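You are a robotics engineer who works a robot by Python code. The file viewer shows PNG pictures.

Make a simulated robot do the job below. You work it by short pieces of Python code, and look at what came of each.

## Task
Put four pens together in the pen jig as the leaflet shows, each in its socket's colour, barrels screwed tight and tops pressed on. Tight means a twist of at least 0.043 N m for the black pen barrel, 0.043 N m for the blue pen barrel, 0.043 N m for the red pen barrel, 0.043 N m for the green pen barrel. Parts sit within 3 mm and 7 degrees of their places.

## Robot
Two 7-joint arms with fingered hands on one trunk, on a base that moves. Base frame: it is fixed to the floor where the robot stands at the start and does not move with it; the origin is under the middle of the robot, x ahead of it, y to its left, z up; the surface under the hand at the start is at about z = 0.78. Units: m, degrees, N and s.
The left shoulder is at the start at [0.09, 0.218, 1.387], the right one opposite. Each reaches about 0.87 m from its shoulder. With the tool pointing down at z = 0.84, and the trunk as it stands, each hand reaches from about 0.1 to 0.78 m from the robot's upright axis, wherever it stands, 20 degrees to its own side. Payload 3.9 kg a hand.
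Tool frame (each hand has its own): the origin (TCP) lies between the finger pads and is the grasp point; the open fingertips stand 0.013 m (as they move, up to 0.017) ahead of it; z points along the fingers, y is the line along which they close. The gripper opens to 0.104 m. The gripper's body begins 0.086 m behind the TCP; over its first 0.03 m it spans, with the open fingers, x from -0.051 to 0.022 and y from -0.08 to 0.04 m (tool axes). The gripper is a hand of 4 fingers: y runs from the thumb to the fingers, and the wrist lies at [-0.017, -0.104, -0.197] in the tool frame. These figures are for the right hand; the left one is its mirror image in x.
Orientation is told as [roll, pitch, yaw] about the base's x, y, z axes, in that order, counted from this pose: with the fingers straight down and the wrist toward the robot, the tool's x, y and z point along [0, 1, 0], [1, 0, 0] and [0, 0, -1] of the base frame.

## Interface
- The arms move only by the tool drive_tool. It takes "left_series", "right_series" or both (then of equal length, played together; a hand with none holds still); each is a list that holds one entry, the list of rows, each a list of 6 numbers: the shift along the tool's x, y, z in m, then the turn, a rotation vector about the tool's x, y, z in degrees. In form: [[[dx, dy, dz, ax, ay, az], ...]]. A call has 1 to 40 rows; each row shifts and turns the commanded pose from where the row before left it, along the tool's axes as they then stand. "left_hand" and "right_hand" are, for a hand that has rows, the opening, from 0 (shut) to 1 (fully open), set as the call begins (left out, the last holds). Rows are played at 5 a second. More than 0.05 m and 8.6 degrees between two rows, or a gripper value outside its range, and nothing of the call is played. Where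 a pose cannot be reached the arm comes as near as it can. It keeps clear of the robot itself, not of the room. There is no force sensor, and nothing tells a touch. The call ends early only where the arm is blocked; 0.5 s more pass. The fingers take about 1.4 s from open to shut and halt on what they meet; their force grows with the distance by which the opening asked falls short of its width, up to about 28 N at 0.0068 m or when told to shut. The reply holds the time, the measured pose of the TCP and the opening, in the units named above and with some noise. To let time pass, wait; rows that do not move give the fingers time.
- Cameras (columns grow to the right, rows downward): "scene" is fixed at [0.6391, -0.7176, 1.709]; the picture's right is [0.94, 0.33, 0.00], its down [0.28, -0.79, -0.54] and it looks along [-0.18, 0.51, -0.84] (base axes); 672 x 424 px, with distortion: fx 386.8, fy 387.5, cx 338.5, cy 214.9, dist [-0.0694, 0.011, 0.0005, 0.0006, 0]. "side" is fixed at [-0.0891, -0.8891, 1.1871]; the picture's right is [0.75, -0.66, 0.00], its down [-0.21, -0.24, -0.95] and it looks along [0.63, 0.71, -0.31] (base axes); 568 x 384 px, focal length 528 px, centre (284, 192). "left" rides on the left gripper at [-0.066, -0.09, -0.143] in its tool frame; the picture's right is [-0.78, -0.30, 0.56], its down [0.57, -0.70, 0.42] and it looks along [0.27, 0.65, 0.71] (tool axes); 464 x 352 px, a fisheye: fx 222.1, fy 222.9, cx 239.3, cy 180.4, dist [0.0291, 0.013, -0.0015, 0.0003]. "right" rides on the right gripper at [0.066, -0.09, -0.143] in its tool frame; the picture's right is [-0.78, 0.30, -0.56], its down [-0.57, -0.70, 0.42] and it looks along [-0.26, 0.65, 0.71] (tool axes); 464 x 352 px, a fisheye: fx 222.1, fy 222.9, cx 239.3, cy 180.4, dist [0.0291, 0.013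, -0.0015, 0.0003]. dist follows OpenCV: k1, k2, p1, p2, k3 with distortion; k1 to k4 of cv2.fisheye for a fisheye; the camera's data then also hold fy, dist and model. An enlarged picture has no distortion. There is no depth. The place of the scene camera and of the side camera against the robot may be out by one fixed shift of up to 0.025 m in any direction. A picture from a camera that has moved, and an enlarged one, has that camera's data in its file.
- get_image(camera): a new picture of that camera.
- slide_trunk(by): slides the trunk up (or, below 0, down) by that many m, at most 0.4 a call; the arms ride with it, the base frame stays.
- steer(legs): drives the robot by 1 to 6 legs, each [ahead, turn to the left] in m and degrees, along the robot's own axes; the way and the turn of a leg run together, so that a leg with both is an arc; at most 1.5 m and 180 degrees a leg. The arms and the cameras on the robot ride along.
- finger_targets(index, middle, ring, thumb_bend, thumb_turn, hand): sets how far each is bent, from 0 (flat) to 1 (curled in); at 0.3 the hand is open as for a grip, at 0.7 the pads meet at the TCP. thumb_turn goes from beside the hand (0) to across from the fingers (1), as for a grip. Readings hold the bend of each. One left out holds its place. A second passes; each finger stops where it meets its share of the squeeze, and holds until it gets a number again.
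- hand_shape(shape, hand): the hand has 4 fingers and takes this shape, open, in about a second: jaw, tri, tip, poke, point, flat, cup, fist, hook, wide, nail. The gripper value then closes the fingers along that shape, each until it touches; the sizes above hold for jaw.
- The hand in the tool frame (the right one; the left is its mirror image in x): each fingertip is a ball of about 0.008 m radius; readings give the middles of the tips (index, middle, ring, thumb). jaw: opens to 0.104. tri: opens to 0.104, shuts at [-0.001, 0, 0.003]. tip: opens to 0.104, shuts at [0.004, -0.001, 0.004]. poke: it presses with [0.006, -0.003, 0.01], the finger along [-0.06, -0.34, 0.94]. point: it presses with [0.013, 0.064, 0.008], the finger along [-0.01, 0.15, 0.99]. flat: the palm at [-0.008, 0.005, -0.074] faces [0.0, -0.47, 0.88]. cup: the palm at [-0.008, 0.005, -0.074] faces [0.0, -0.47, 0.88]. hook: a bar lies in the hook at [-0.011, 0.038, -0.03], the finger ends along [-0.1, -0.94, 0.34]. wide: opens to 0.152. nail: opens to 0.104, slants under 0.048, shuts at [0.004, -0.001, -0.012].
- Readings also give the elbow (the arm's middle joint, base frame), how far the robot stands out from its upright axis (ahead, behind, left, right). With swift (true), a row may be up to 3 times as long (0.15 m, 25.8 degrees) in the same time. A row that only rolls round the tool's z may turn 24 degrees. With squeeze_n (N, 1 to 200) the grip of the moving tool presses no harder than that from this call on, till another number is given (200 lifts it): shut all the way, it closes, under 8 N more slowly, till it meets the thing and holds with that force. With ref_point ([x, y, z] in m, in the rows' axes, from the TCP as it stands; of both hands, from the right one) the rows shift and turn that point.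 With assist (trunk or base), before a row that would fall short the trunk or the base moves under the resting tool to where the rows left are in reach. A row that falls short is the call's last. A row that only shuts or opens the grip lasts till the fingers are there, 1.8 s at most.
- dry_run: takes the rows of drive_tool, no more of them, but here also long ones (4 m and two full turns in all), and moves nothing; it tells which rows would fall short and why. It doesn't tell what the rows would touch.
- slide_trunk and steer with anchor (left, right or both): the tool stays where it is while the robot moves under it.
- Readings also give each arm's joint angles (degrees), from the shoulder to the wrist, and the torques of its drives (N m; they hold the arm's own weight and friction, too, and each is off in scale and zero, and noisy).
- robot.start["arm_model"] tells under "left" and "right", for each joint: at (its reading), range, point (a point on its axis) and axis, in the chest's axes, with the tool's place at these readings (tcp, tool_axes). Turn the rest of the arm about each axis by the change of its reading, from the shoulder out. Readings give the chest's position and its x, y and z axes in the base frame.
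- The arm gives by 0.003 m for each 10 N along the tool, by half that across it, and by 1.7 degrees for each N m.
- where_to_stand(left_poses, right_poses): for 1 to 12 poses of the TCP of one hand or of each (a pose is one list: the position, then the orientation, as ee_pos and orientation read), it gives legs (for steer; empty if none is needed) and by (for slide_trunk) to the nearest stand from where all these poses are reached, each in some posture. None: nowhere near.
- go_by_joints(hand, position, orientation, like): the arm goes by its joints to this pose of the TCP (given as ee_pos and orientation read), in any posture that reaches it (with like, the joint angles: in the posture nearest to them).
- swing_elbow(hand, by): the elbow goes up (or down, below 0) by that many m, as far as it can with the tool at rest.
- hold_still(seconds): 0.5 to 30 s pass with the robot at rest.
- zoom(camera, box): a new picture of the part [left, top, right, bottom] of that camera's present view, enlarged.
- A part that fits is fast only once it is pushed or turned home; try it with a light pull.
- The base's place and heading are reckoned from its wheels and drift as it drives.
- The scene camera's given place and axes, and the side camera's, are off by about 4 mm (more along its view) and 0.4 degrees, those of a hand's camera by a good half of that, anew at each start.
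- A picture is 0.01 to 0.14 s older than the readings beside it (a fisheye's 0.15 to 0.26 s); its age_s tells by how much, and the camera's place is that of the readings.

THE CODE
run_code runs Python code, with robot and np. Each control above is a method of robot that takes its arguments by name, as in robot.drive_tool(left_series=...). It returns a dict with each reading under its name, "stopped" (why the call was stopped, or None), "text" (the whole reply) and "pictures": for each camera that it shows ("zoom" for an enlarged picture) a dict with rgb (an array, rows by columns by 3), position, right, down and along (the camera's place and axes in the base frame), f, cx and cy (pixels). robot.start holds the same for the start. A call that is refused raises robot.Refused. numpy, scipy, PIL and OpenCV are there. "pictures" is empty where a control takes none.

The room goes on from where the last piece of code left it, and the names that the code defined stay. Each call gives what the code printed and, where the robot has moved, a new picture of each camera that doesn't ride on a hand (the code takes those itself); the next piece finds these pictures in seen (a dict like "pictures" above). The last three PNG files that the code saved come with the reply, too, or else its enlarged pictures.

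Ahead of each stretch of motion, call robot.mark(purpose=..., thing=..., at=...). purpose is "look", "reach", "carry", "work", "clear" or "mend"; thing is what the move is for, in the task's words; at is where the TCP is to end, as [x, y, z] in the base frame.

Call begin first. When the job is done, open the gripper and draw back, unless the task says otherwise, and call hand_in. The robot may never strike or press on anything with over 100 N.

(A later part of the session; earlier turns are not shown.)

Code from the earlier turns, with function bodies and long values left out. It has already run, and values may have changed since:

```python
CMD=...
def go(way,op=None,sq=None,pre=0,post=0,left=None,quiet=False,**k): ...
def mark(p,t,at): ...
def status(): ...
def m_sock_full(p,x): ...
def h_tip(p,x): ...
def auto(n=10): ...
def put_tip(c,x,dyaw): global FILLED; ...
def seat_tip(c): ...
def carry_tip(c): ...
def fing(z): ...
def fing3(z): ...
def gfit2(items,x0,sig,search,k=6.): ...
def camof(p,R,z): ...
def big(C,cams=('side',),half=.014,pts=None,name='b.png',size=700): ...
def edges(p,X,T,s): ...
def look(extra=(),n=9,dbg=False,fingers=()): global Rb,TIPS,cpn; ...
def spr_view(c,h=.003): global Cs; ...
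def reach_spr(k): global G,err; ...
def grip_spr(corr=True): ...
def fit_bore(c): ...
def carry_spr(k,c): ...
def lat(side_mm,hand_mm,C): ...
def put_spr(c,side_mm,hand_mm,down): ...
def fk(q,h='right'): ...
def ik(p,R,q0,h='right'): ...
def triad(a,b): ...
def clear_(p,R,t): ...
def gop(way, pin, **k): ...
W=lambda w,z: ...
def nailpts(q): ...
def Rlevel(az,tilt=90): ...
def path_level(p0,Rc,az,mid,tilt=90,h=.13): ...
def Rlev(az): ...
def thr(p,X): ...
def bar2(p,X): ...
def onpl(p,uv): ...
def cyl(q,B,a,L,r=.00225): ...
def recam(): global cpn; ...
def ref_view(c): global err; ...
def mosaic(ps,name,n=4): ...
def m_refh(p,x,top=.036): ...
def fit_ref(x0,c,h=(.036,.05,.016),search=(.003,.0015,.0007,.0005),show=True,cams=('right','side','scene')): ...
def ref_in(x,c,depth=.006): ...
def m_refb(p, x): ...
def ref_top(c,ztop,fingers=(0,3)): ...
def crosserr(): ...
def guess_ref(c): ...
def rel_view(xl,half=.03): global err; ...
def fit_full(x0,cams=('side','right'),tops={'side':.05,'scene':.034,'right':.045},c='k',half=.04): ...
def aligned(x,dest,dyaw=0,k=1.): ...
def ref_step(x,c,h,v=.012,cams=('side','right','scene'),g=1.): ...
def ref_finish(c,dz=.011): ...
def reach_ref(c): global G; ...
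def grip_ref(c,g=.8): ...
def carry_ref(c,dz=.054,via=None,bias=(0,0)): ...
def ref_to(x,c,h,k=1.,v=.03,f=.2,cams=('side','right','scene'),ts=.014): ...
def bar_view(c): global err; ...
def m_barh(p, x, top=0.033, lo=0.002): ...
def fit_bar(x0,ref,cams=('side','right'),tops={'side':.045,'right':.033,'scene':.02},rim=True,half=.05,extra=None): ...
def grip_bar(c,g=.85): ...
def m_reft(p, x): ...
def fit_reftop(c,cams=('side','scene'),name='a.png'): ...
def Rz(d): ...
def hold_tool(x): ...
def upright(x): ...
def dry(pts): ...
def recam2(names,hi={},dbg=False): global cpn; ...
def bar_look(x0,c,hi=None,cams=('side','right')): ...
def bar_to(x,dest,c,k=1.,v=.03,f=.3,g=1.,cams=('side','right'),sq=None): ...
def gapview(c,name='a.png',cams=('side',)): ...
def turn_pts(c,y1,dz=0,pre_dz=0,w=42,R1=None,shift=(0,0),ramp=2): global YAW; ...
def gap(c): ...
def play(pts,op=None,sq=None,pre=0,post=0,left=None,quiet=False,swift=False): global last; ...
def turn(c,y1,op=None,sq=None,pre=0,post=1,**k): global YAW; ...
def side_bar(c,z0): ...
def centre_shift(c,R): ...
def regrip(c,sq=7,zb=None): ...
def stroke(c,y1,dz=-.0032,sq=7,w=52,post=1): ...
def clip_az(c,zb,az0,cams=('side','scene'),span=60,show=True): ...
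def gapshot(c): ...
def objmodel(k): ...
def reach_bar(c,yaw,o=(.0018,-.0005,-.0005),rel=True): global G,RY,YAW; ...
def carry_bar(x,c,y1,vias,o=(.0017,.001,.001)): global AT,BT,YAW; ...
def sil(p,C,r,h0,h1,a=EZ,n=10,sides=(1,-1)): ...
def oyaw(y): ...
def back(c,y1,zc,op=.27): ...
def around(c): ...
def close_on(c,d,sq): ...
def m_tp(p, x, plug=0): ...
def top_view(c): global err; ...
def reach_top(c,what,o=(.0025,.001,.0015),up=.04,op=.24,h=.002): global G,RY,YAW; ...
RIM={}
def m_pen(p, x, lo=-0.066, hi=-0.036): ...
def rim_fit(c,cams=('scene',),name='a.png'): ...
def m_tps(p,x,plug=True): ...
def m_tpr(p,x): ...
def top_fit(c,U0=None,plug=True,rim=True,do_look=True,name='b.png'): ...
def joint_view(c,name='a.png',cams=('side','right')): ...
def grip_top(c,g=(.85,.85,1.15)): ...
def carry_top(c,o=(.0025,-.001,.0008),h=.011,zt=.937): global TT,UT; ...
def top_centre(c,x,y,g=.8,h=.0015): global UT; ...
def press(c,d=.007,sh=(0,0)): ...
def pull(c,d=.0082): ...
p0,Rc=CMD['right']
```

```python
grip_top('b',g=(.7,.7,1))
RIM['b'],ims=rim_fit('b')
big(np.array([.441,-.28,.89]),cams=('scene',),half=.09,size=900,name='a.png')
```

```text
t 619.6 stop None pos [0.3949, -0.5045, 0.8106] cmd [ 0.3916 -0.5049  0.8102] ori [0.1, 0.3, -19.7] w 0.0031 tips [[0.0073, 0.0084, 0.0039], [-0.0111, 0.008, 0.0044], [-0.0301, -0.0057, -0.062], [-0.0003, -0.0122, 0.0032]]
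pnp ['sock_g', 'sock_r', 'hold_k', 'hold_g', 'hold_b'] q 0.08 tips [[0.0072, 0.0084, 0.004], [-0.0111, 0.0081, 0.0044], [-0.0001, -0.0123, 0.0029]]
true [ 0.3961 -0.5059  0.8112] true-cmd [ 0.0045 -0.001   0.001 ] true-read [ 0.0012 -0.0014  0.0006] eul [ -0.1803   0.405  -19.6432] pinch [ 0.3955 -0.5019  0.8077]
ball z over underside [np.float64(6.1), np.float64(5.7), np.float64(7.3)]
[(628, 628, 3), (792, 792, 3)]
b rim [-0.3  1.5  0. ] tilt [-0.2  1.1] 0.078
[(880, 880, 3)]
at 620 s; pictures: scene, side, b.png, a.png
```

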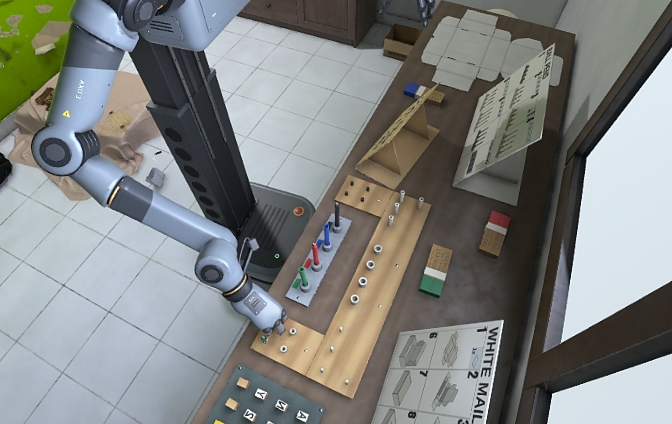

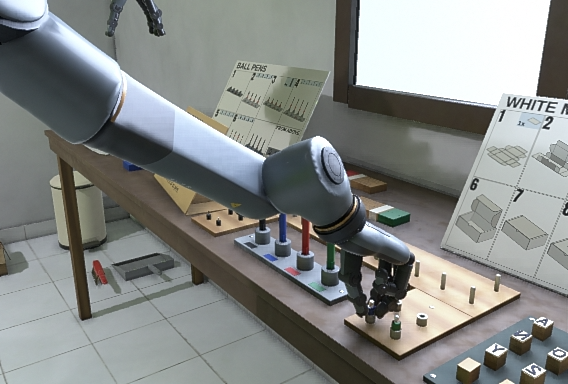

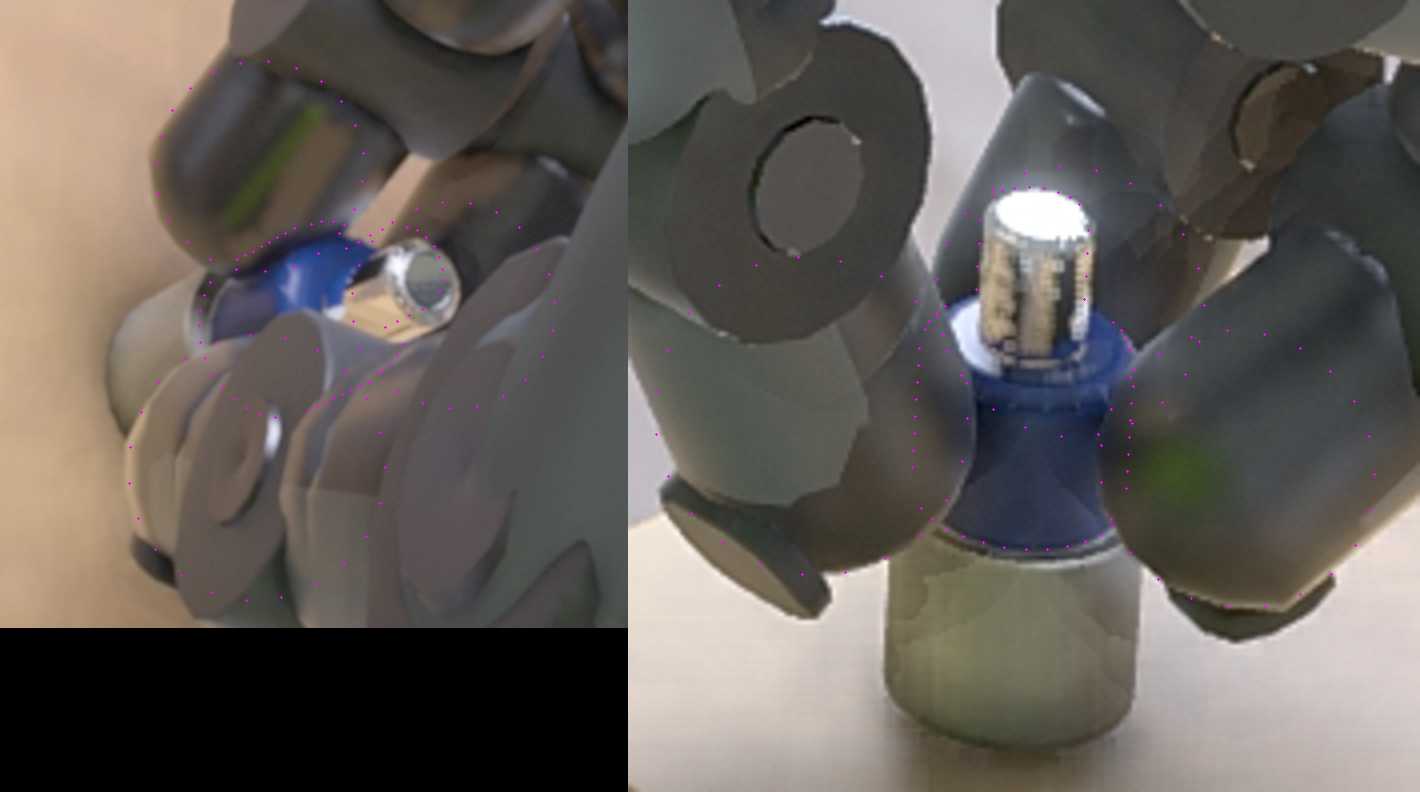

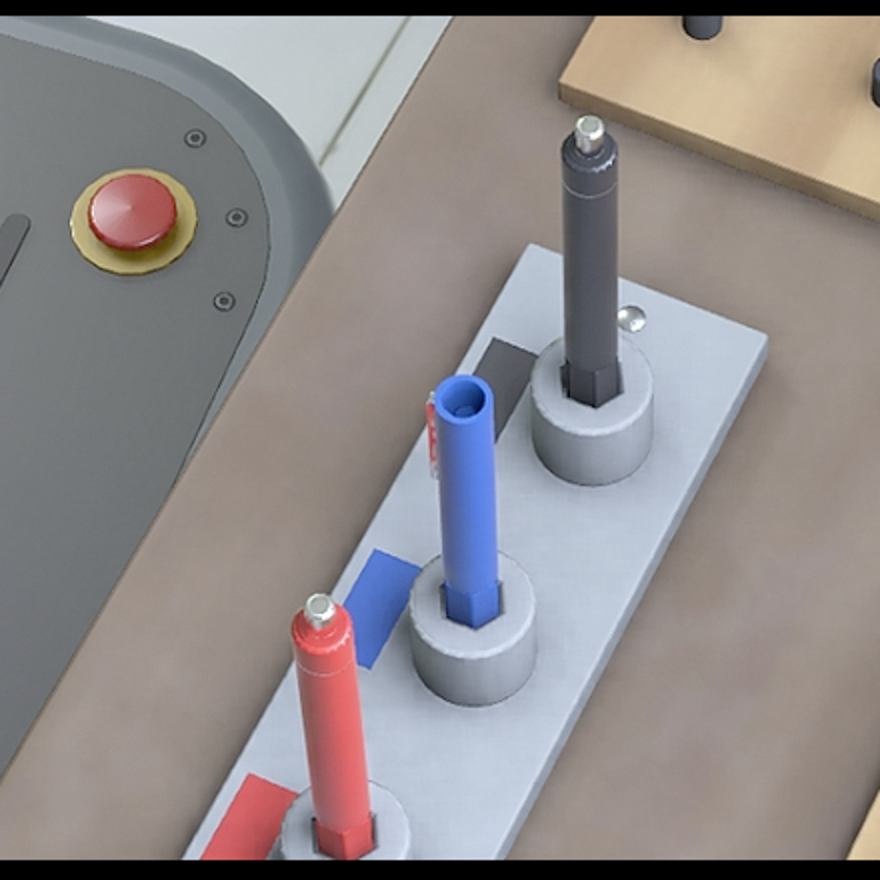

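```python
x,y=carry_top('b',o=(.0016,-.0014,.001),h=.012)
```

```text
underside in tool [-0.8  0.8 10.1]
17 every row is in reach
pnp ['sock_b', 'sock_k', 'spr2', 'spr4', 'spr3', 'hold_r', 'hold_b'] q 0.076 tips [[0.0067, 0.0064, 0.0049], [-0.0111, 0.0068, 0.0035], [-0.0003, -0.0122, 0.0031]]
q 0.11 rim moved [ 0.  -0.3  0.1] underside-rim [-0.6  0.4 12.4] plug-rim [-0.7  0.3  7.4] tilt [0.7 1.3] in tool [-1.6  0.5 10.3]
true [ 0.4432 -0.2713  0.9199] true-cmd [ 0.0016 -0.0007  0.0017] true-read [ 0.0015 -0.0014 -0.0001] eul [ -0.1932   0.4786 -19.6492] pinch [ 0.4415 -0.2673  0.9159]
at 624 s; pictures: scene, side, b.png
```

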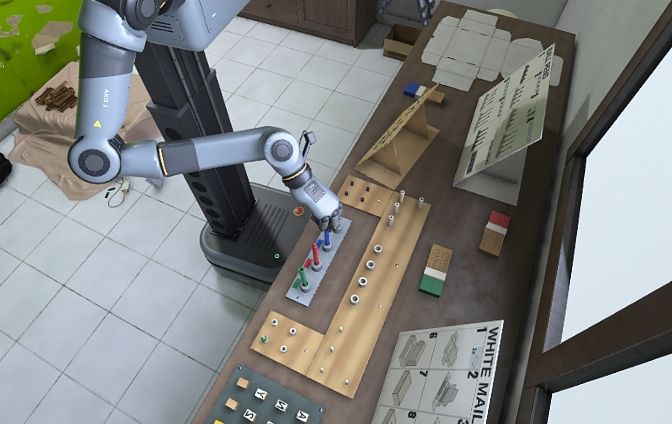

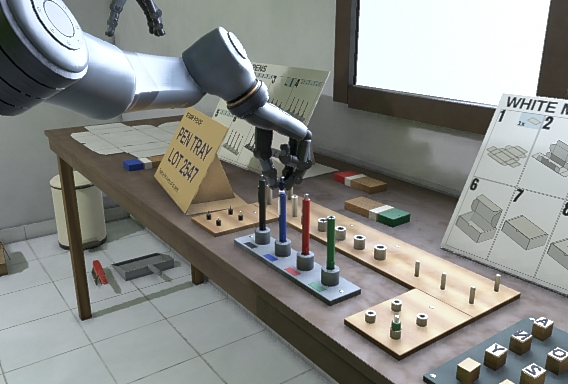

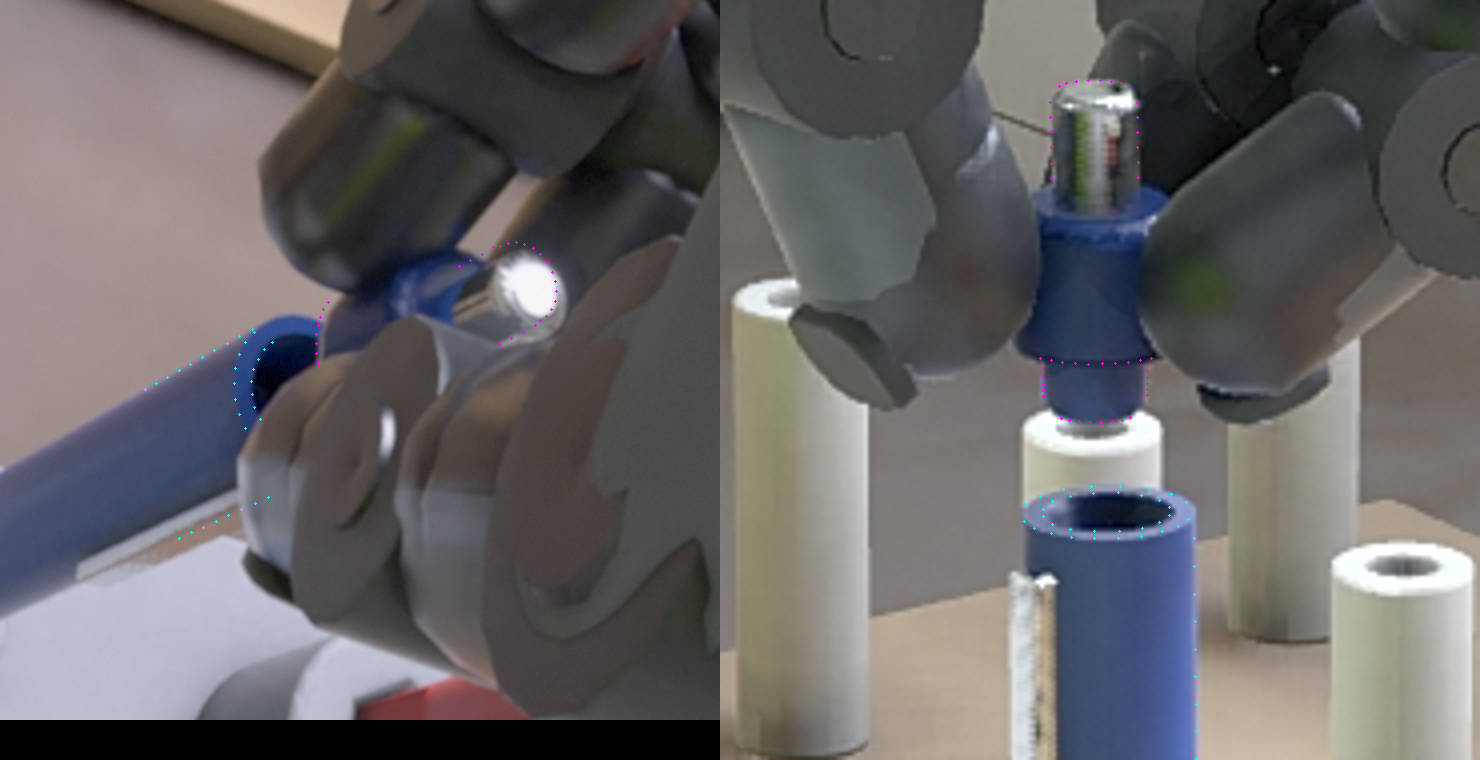

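```python
x[:2]+=[-.0004,-.00015];x[3:]=0
x,y=top_centre('b',x,y,g=.7)
```

```text
pnp ['sock_b', 'sock_k', 'spr2', 'spr4', 'spr3', 'hold_r', 'hold_b'] q 0.072 tips [[0.0067, 0.0064, 0.0049], [-0.0111, 0.0067, 0.0035], [-0.0003, -0.0122, 0.0031]]
q 0.074 rim moved [-0.1  0.   0. ] underside-rim [-0.2  0.2  5.8] plug-rim [-0.3  0.1  0.8] tilt [1.7 1.1] in tool [-1.7  0.3 10.4]
at 624 s; pictures: scene, side, b.png
```

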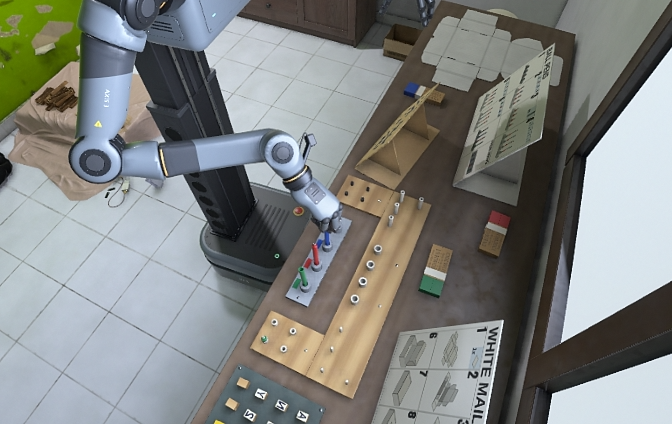

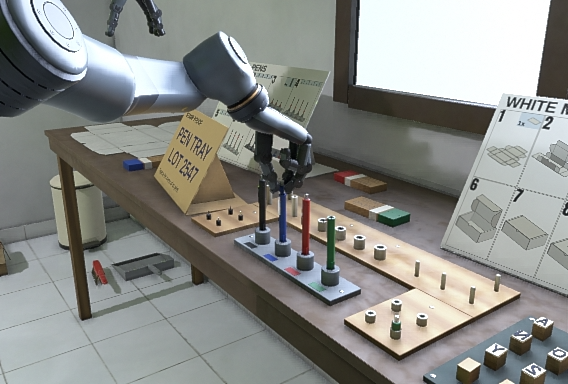

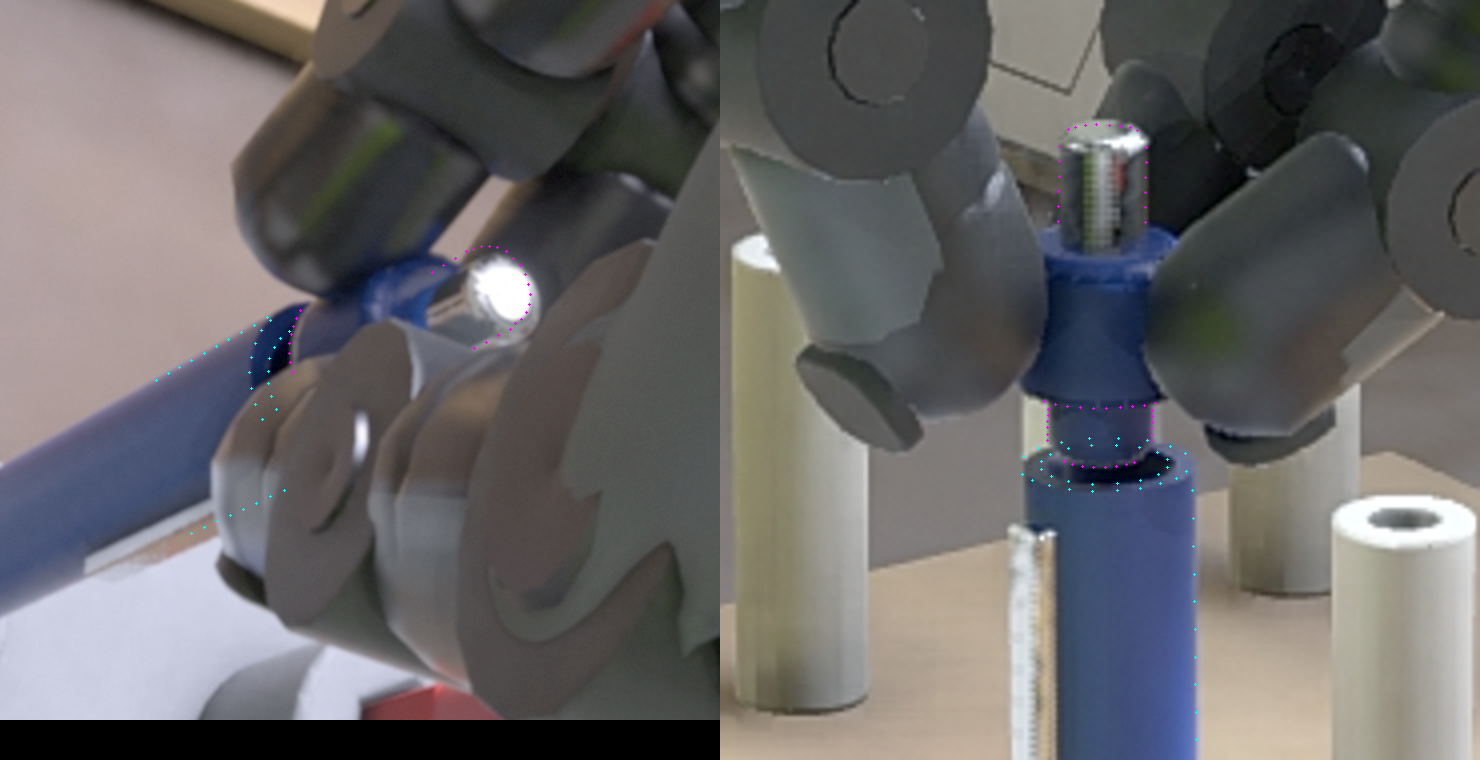

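```python
p0,Rc=CMD['right']
mark('work','blue top',p0-[0,0,.013])
r=go([(p0+[.0003,-.0002,-.0056],Rc,.012)],post=2,quiet=True)
look(['sock_b'],fingers=(0,1,3));status();print(r['right_fingertips'],r['right_joint torques'])
joint_view('b')
```

```text
pnp ['sock_b', 'sock_k', 'spr2', 'spr4', 'spr3', 'hold_r', 'hold_b'] q 0.068 tips [[0.0067, 0.0064, 0.0049], [-0.0111, 0.0067, 0.0035], [-0.0002, -0.0122, 0.003]]
true [ 0.4438 -0.2717  0.9085] true-cmd [ 0.0012 -0.0006  0.0019] true-read [0.0009 0.0002 0.0004] eul [ -0.064    0.4553 -19.6299] pinch [ 0.4421 -0.2677  0.9045]
[[0.0067, 0.0063, 0.0049], [-0.0112, 0.0067, 0.0036], [-0.0301, -0.0057, -0.062], [-0.0003, -0.0122, 0.0032]] [3.85, 4.58, 5.55, 7.35, -1.26, 0.22, 0.03]
[(744, 744, 3), (714, 714, 3)]
at 626 s; pictures: scene, side, a.png
```

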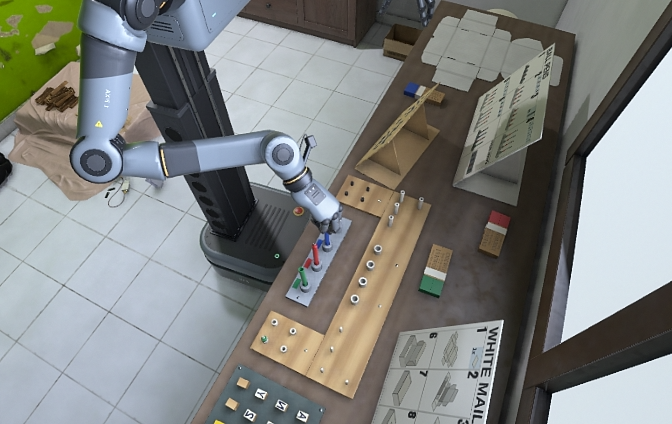

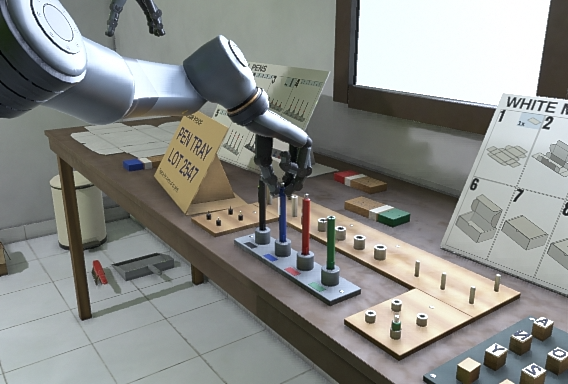

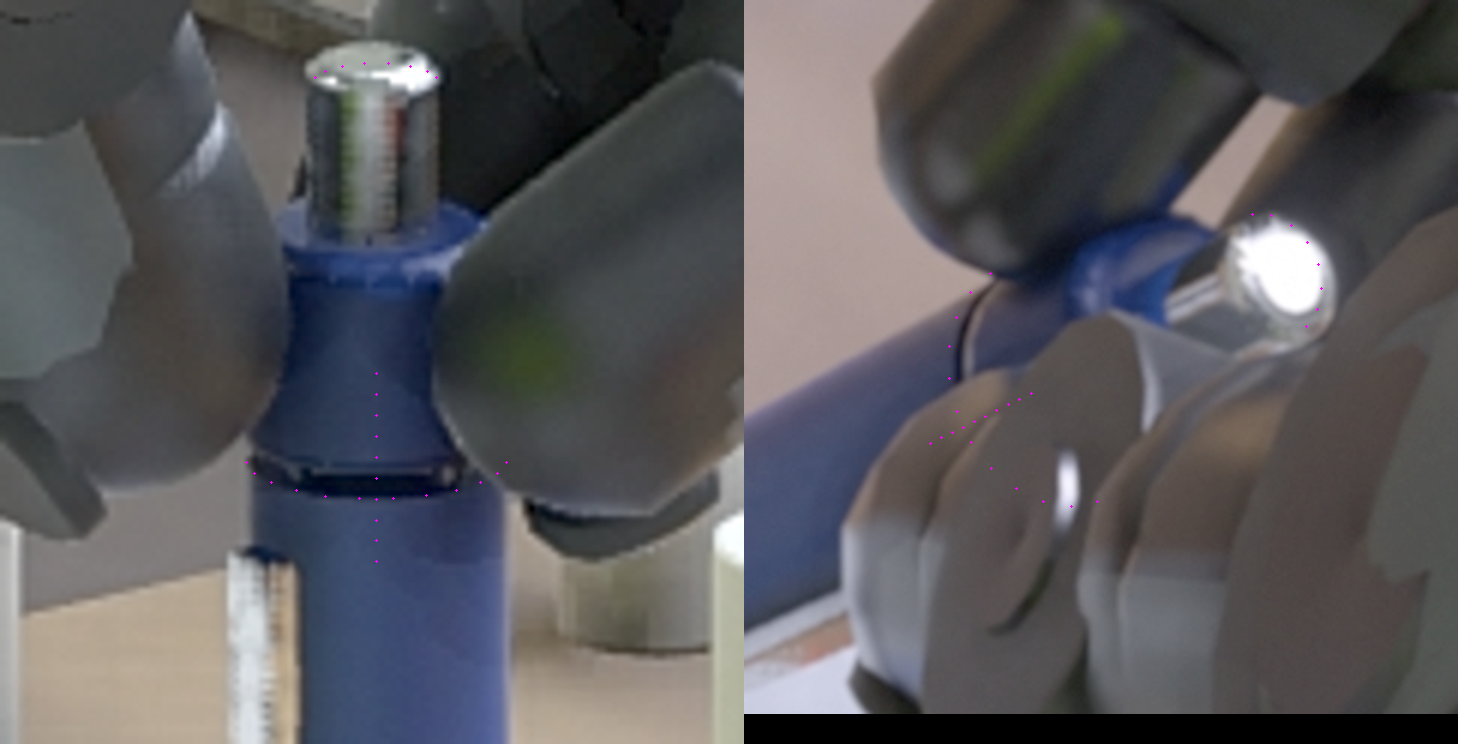

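```python
press('b',.007,sh=(0,-.0007))
```

```text
pnp ['sock_b', 'sock_k', 'spr2', 'spr4', 'spr3', 'hold_r', 'hold_b'] q 0.079 tips [[0.0065, 0.0063, 0.0047], [-0.0107, 0.0067, 0.0041], [-0.0006, -0.0111, 0.0035]]
true [ 0.4449 -0.2718  0.9056] true-cmd [ 0.0023 -0.0001  0.006 ] true-read [ 0.0011 -0.0013 -0.0012] eul [  0.0735  -0.1097 -19.6044] pinch [ 0.4436 -0.2682  0.9015]
[[0.0064, 0.0061, 0.0048], [-0.0108, 0.0068, 0.004], [-0.0309, -0.0048, -0.0648], [-0.0006, -0.0111, 0.0035]] [1.35, 4.04, 3.21, 4.33, -0.18, -0.22, -0.03]
[(744, 744, 3), (714, 714, 3)]
[(588, 588, 3)]
at 627 s; pictures: scene, side, a.png, c.png
```

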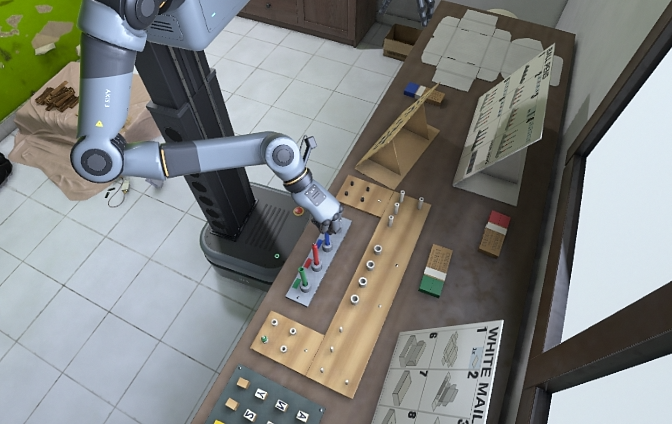

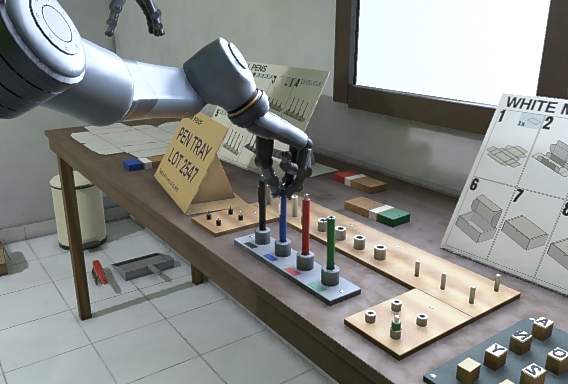

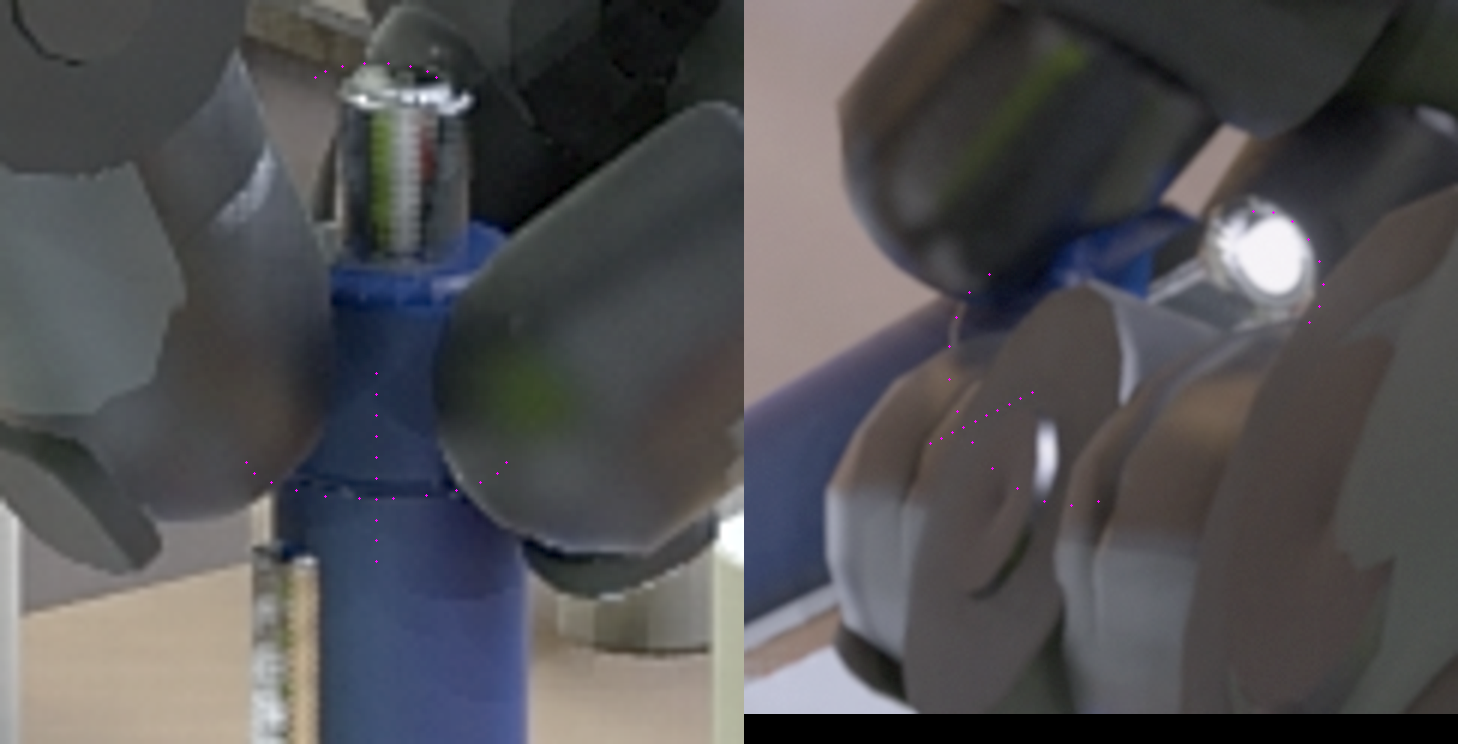

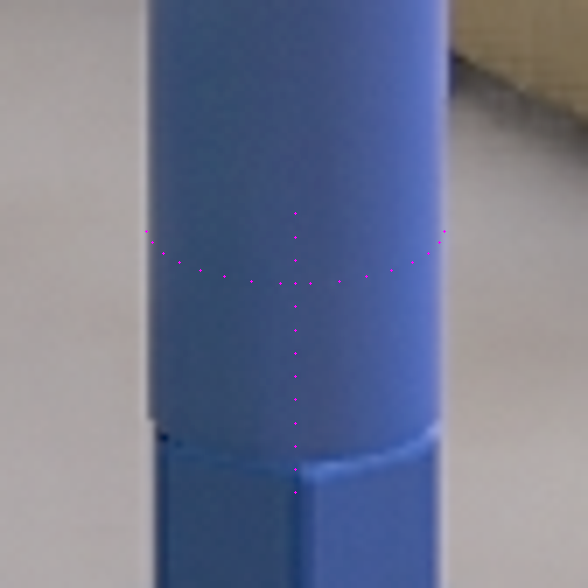

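```python
pull('b',.0082)
```

```text
pnp ['sock_b', 'sock_k', 'spr2', 'spr4', 'spr3', 'hold_r', 'hold_b'] q 0.067 tips [[0.0069, 0.008, 0.0055], [-0.0117, 0.0077, 0.0042], [-0.0006, -0.0111, 0.0035]]
true [ 0.4445 -0.2724  0.9083] true-cmd [ 0.0019 -0.0006  0.0005] true-read [ 0.0021 -0.0005 -0.0006] eul [  0.0816   0.3146 -19.6025] pinch [ 0.4441 -0.2689  0.9038]
[[0.007, 0.0081, 0.0054], [-0.0117, 0.0077, 0.004], [-0.0309, -0.0048, -0.0648], [-0.0006, -0.0111, 0.0035]] [4.76, 4.93, 5.86, 7.42, -1.22, 0.13, -0.02]
[(744, 744, 3), (714, 714, 3)]
[(588, 588, 3)]
at 628 s; pictures: scene, side, a.png, c.png
```

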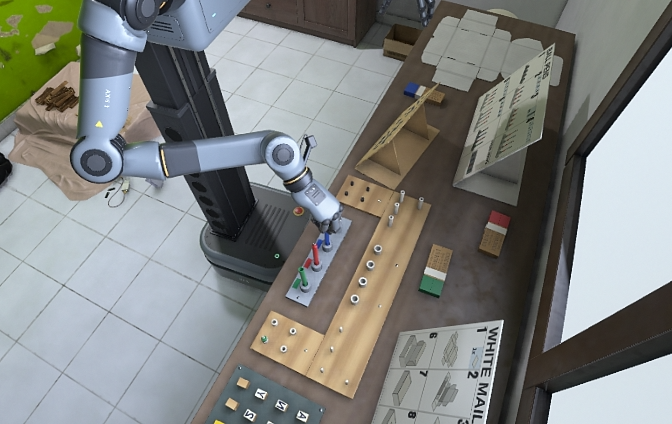

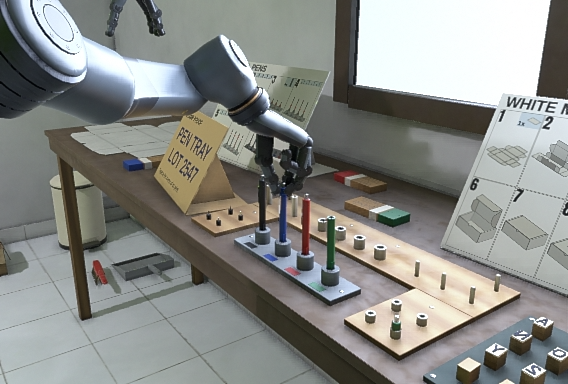

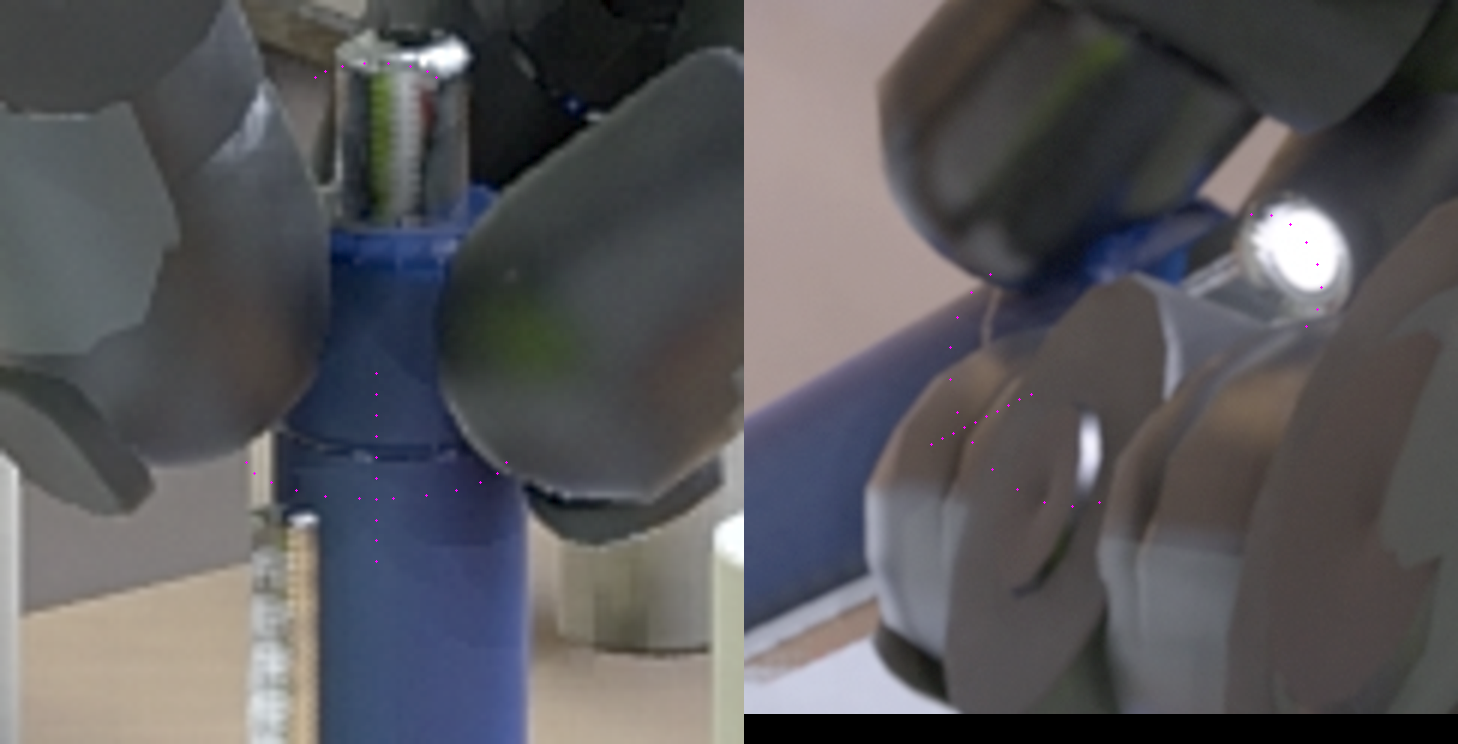

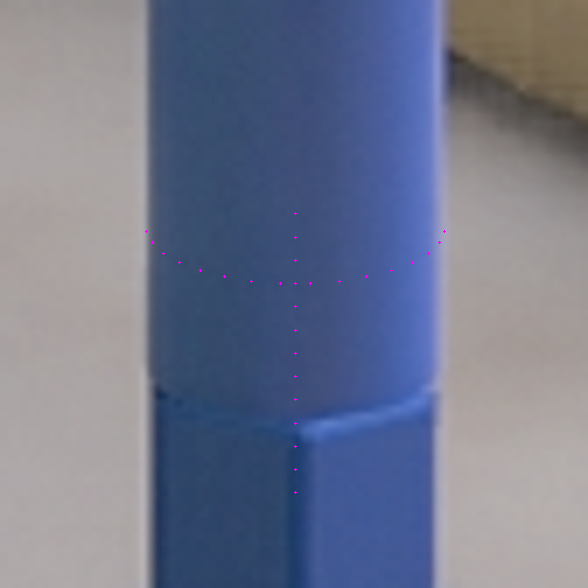

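```python
p0,Rc=CMD['right']
go([(p0+[-.0002,-.0002,-.0026],Rc,.015)],post=1,quiet=True)
reach_top('g','blue top',o=(.005,-.0008,.0004),up=.036,h=.0003)
```

```text
16 every row is in reach
pnp ['top_g', 'sock_g', 'hold_k', 'hold_g'] q 0.098 tips [[0.0084, 0.0204, 0.0043], [-0.0111, 0.0203, 0.0031], [0.0001, -0.022, 0.0036]]
true [ 0.3925 -0.5502  0.8112] true-cmd [ 0.0056 -0.0008  0.0008] true-read [ 0.0031 -0.0003  0.    ] eul [ -0.1531   0.3045 -19.5192] pinch [ 0.3932 -0.5459  0.8073]
err [ 0.5 -0.   0.7] tool [ 0.2  0.5 -0.7]
[(796, 796, 3), (798, 798, 3)]
at 634 s; pictures: scene, side, b.png
```

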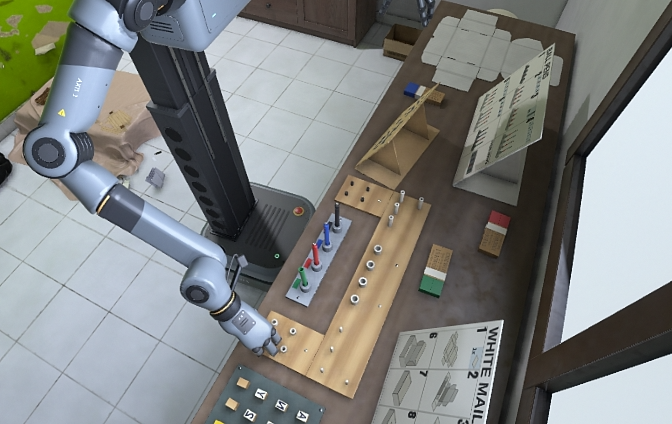

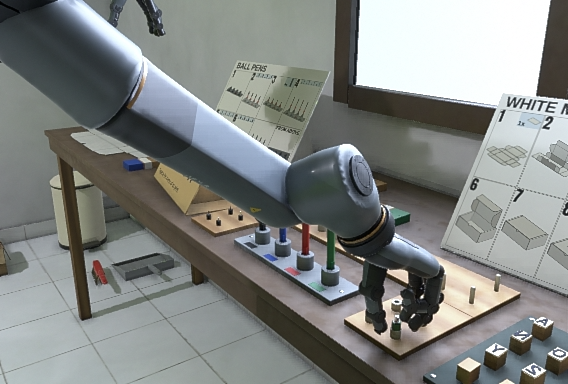

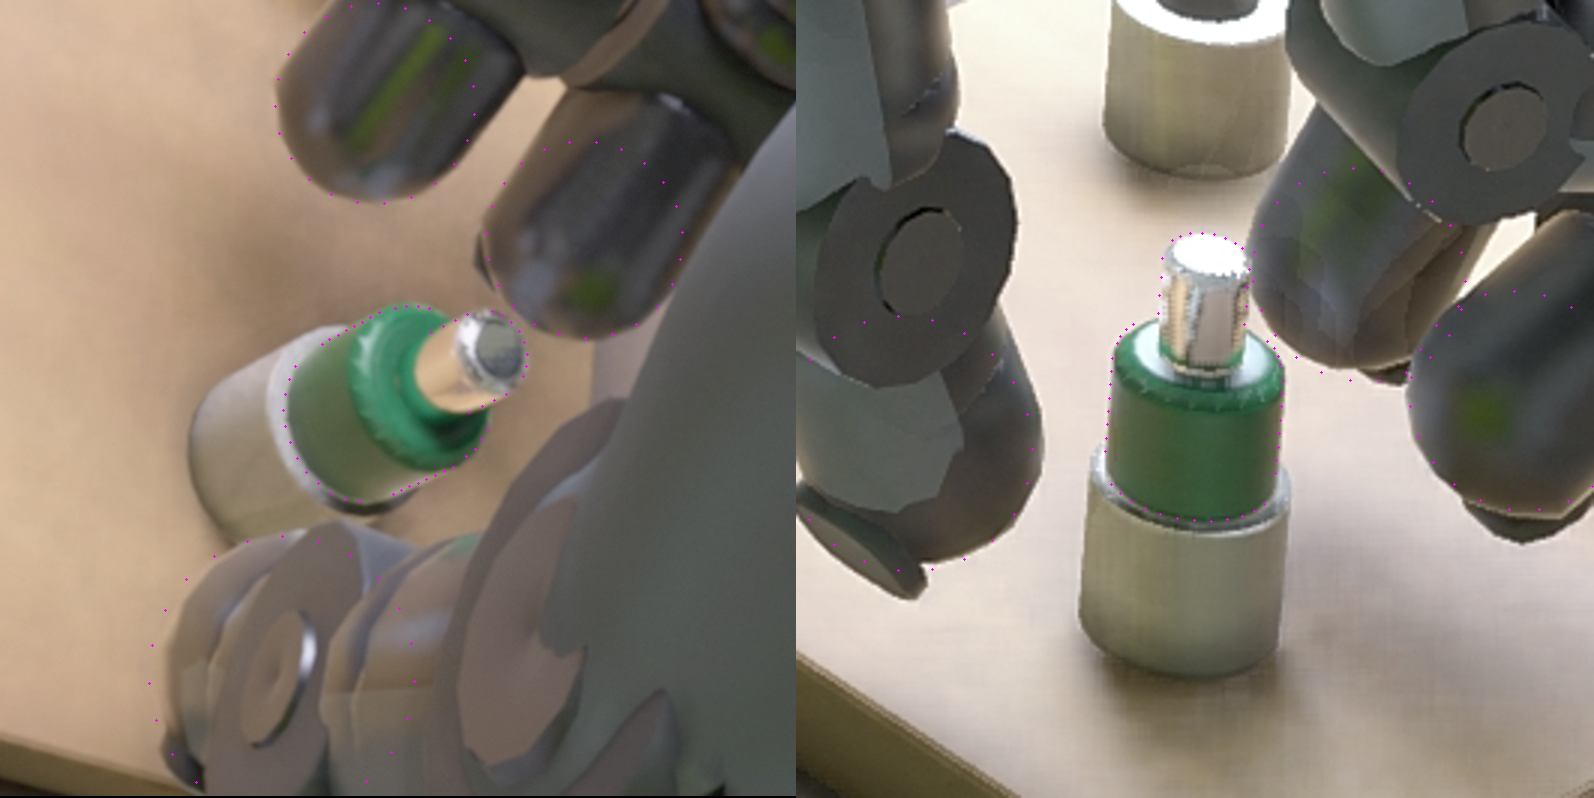

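```python
grip_top('g',g=(.5,.5,.8))
RIM['g'],ims=rim_fit('g')
big(np.array([.441,-.32,.885]),cams=('scene',),half=.1,size=900,name='a.png')
```

```text
t 636.6 stop None pos [0.3891, -0.5497, 0.8106] cmd [ 0.3867 -0.5493  0.8098] ori [0.1, 0.2, -19.6] w 0.0024 tips [[0.0078, 0.0097, 0.0041], [-0.0113, 0.0087, 0.0034], [-0.0297, -0.0061, -0.0628], [-0.0003, -0.0103, 0.0027]]
pnp ['sock_g', 'hold_k', 'hold_g'] q 0.078 tips [[0.0077, 0.0098, 0.0041], [-0.0113, 0.0089, 0.0033], [-0.0002, -0.0103, 0.0025]]
true [ 0.3912 -0.5503  0.8108] true-cmd [ 0.0045 -0.001   0.001 ] true-read [ 0.0021 -0.0006  0.0002] eul [ -0.1819   0.3217 -19.5912] pinch [ 0.3922 -0.5467  0.8075]
ball z over underside [np.float64(5.6), np.float64(6.5), np.float64(7.3)]
[(624, 624, 3), (630, 630, 3)]
g rim [-2.7 -0.3  0. ] tilt [-2.  -0.2] 0.07
[(996, 996, 3)]
at 637 s; pictures: scene, side, b.png, a.png
```

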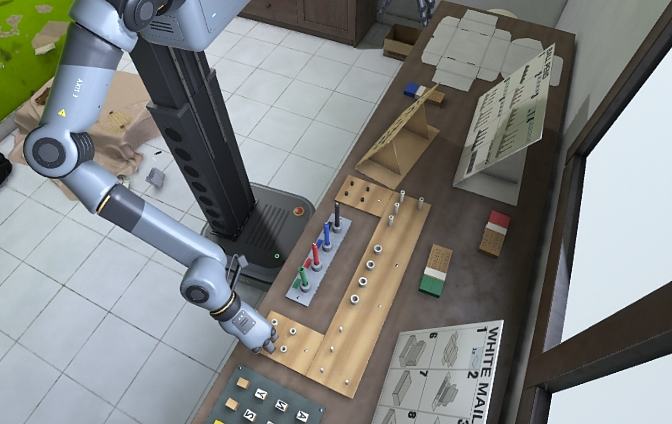

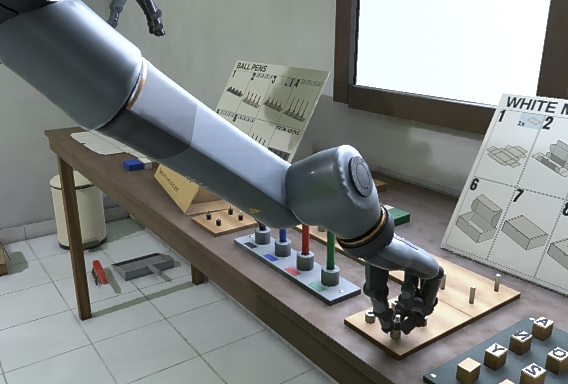

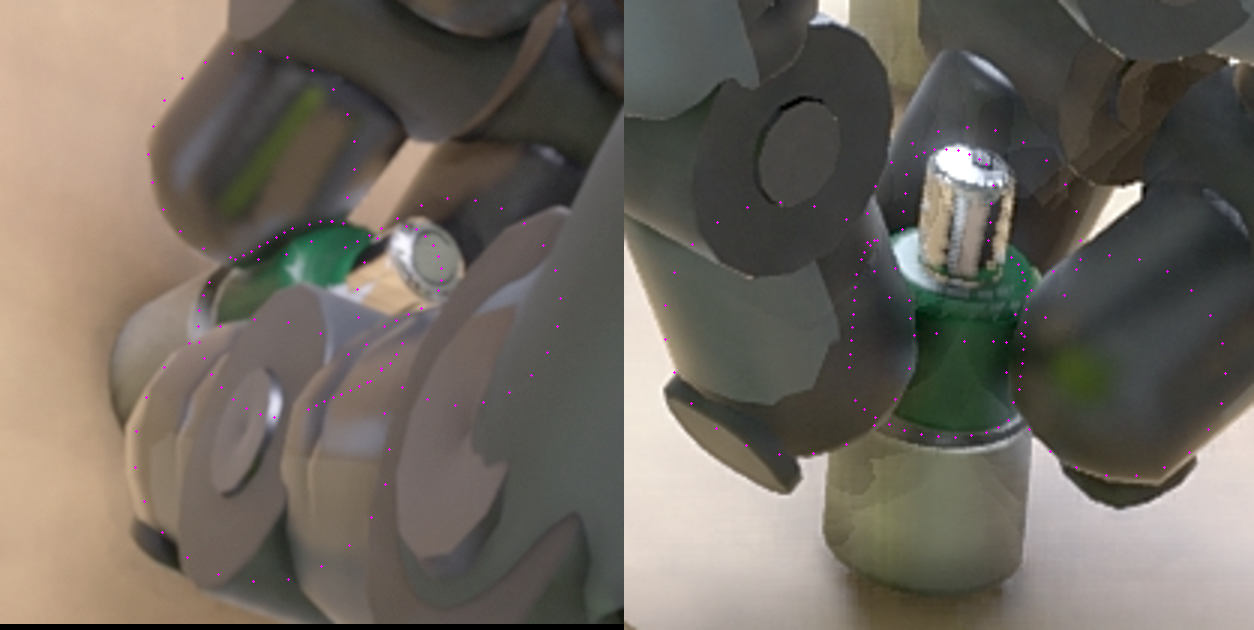

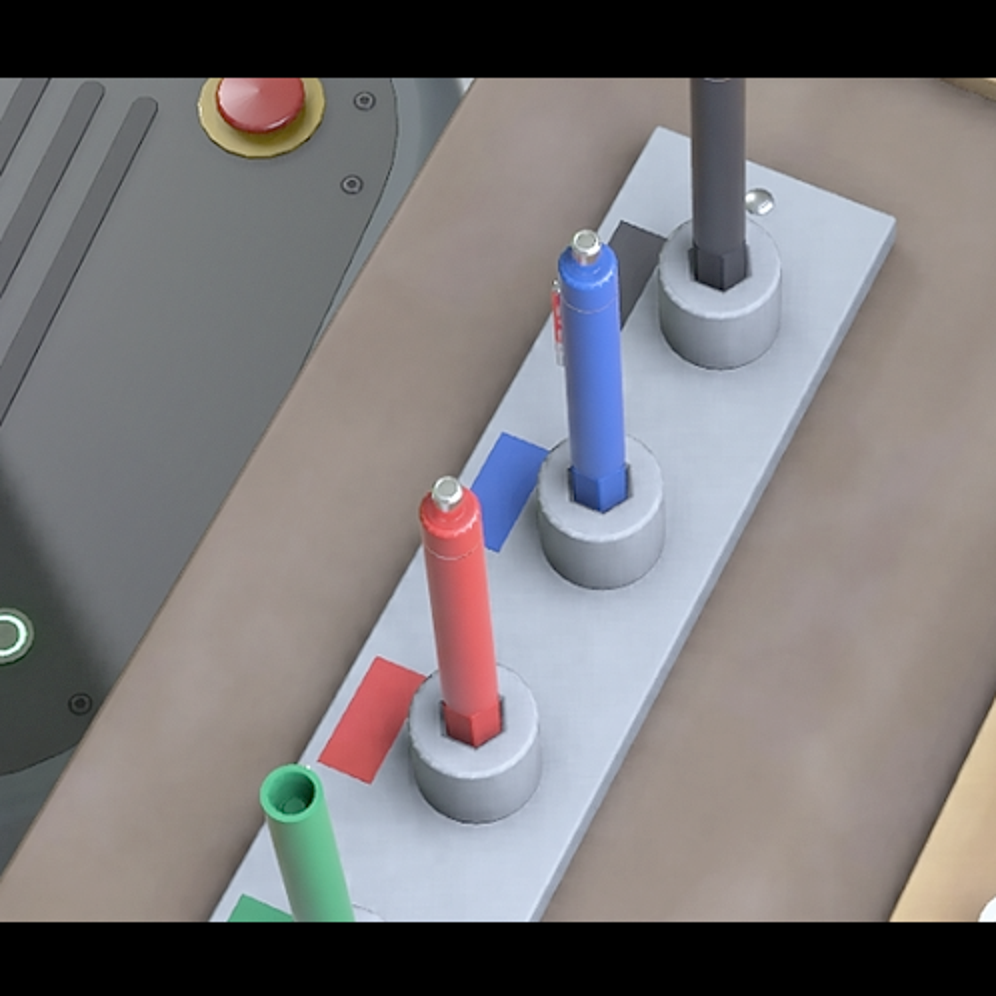

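```python
x,y=carry_top('g',o=(.0032,-.0012,.0005),h=.012,zt=.926)
```

```text
underside in tool [-0.9  1.5  9.8]
13 every row is in reach
pnp ['sock_g', 'sock_r', 'sock_b', 'sock_k', 'hold_g', 'hold_b', 'hold_k', 'hold_r'] q 0.092 tips [[0.0076, 0.0096, 0.004], [-0.0113, 0.0087, 0.0034], [-0.0006, -0.0096, 0.0015]]
q 0.072 rim moved [ 0.1 -0.2 -0.4] underside-rim [-1.3 -0.6 13.8] plug-rim [-1.4 -0.6  8.8] tilt [1.1 0.3] in tool [-1.7  1.6  8.5]
true [ 0.4273 -0.3972  0.919 ] true-cmd [ 0.0023 -0.0013  0.0007] true-read [ 0.0019 -0.0011 -0.0012] eul [ -0.0779   0.2726 -19.5434] pinch [ 0.4285 -0.3939  0.9162]
at 640 s; pictures: scene, side, b.png
```

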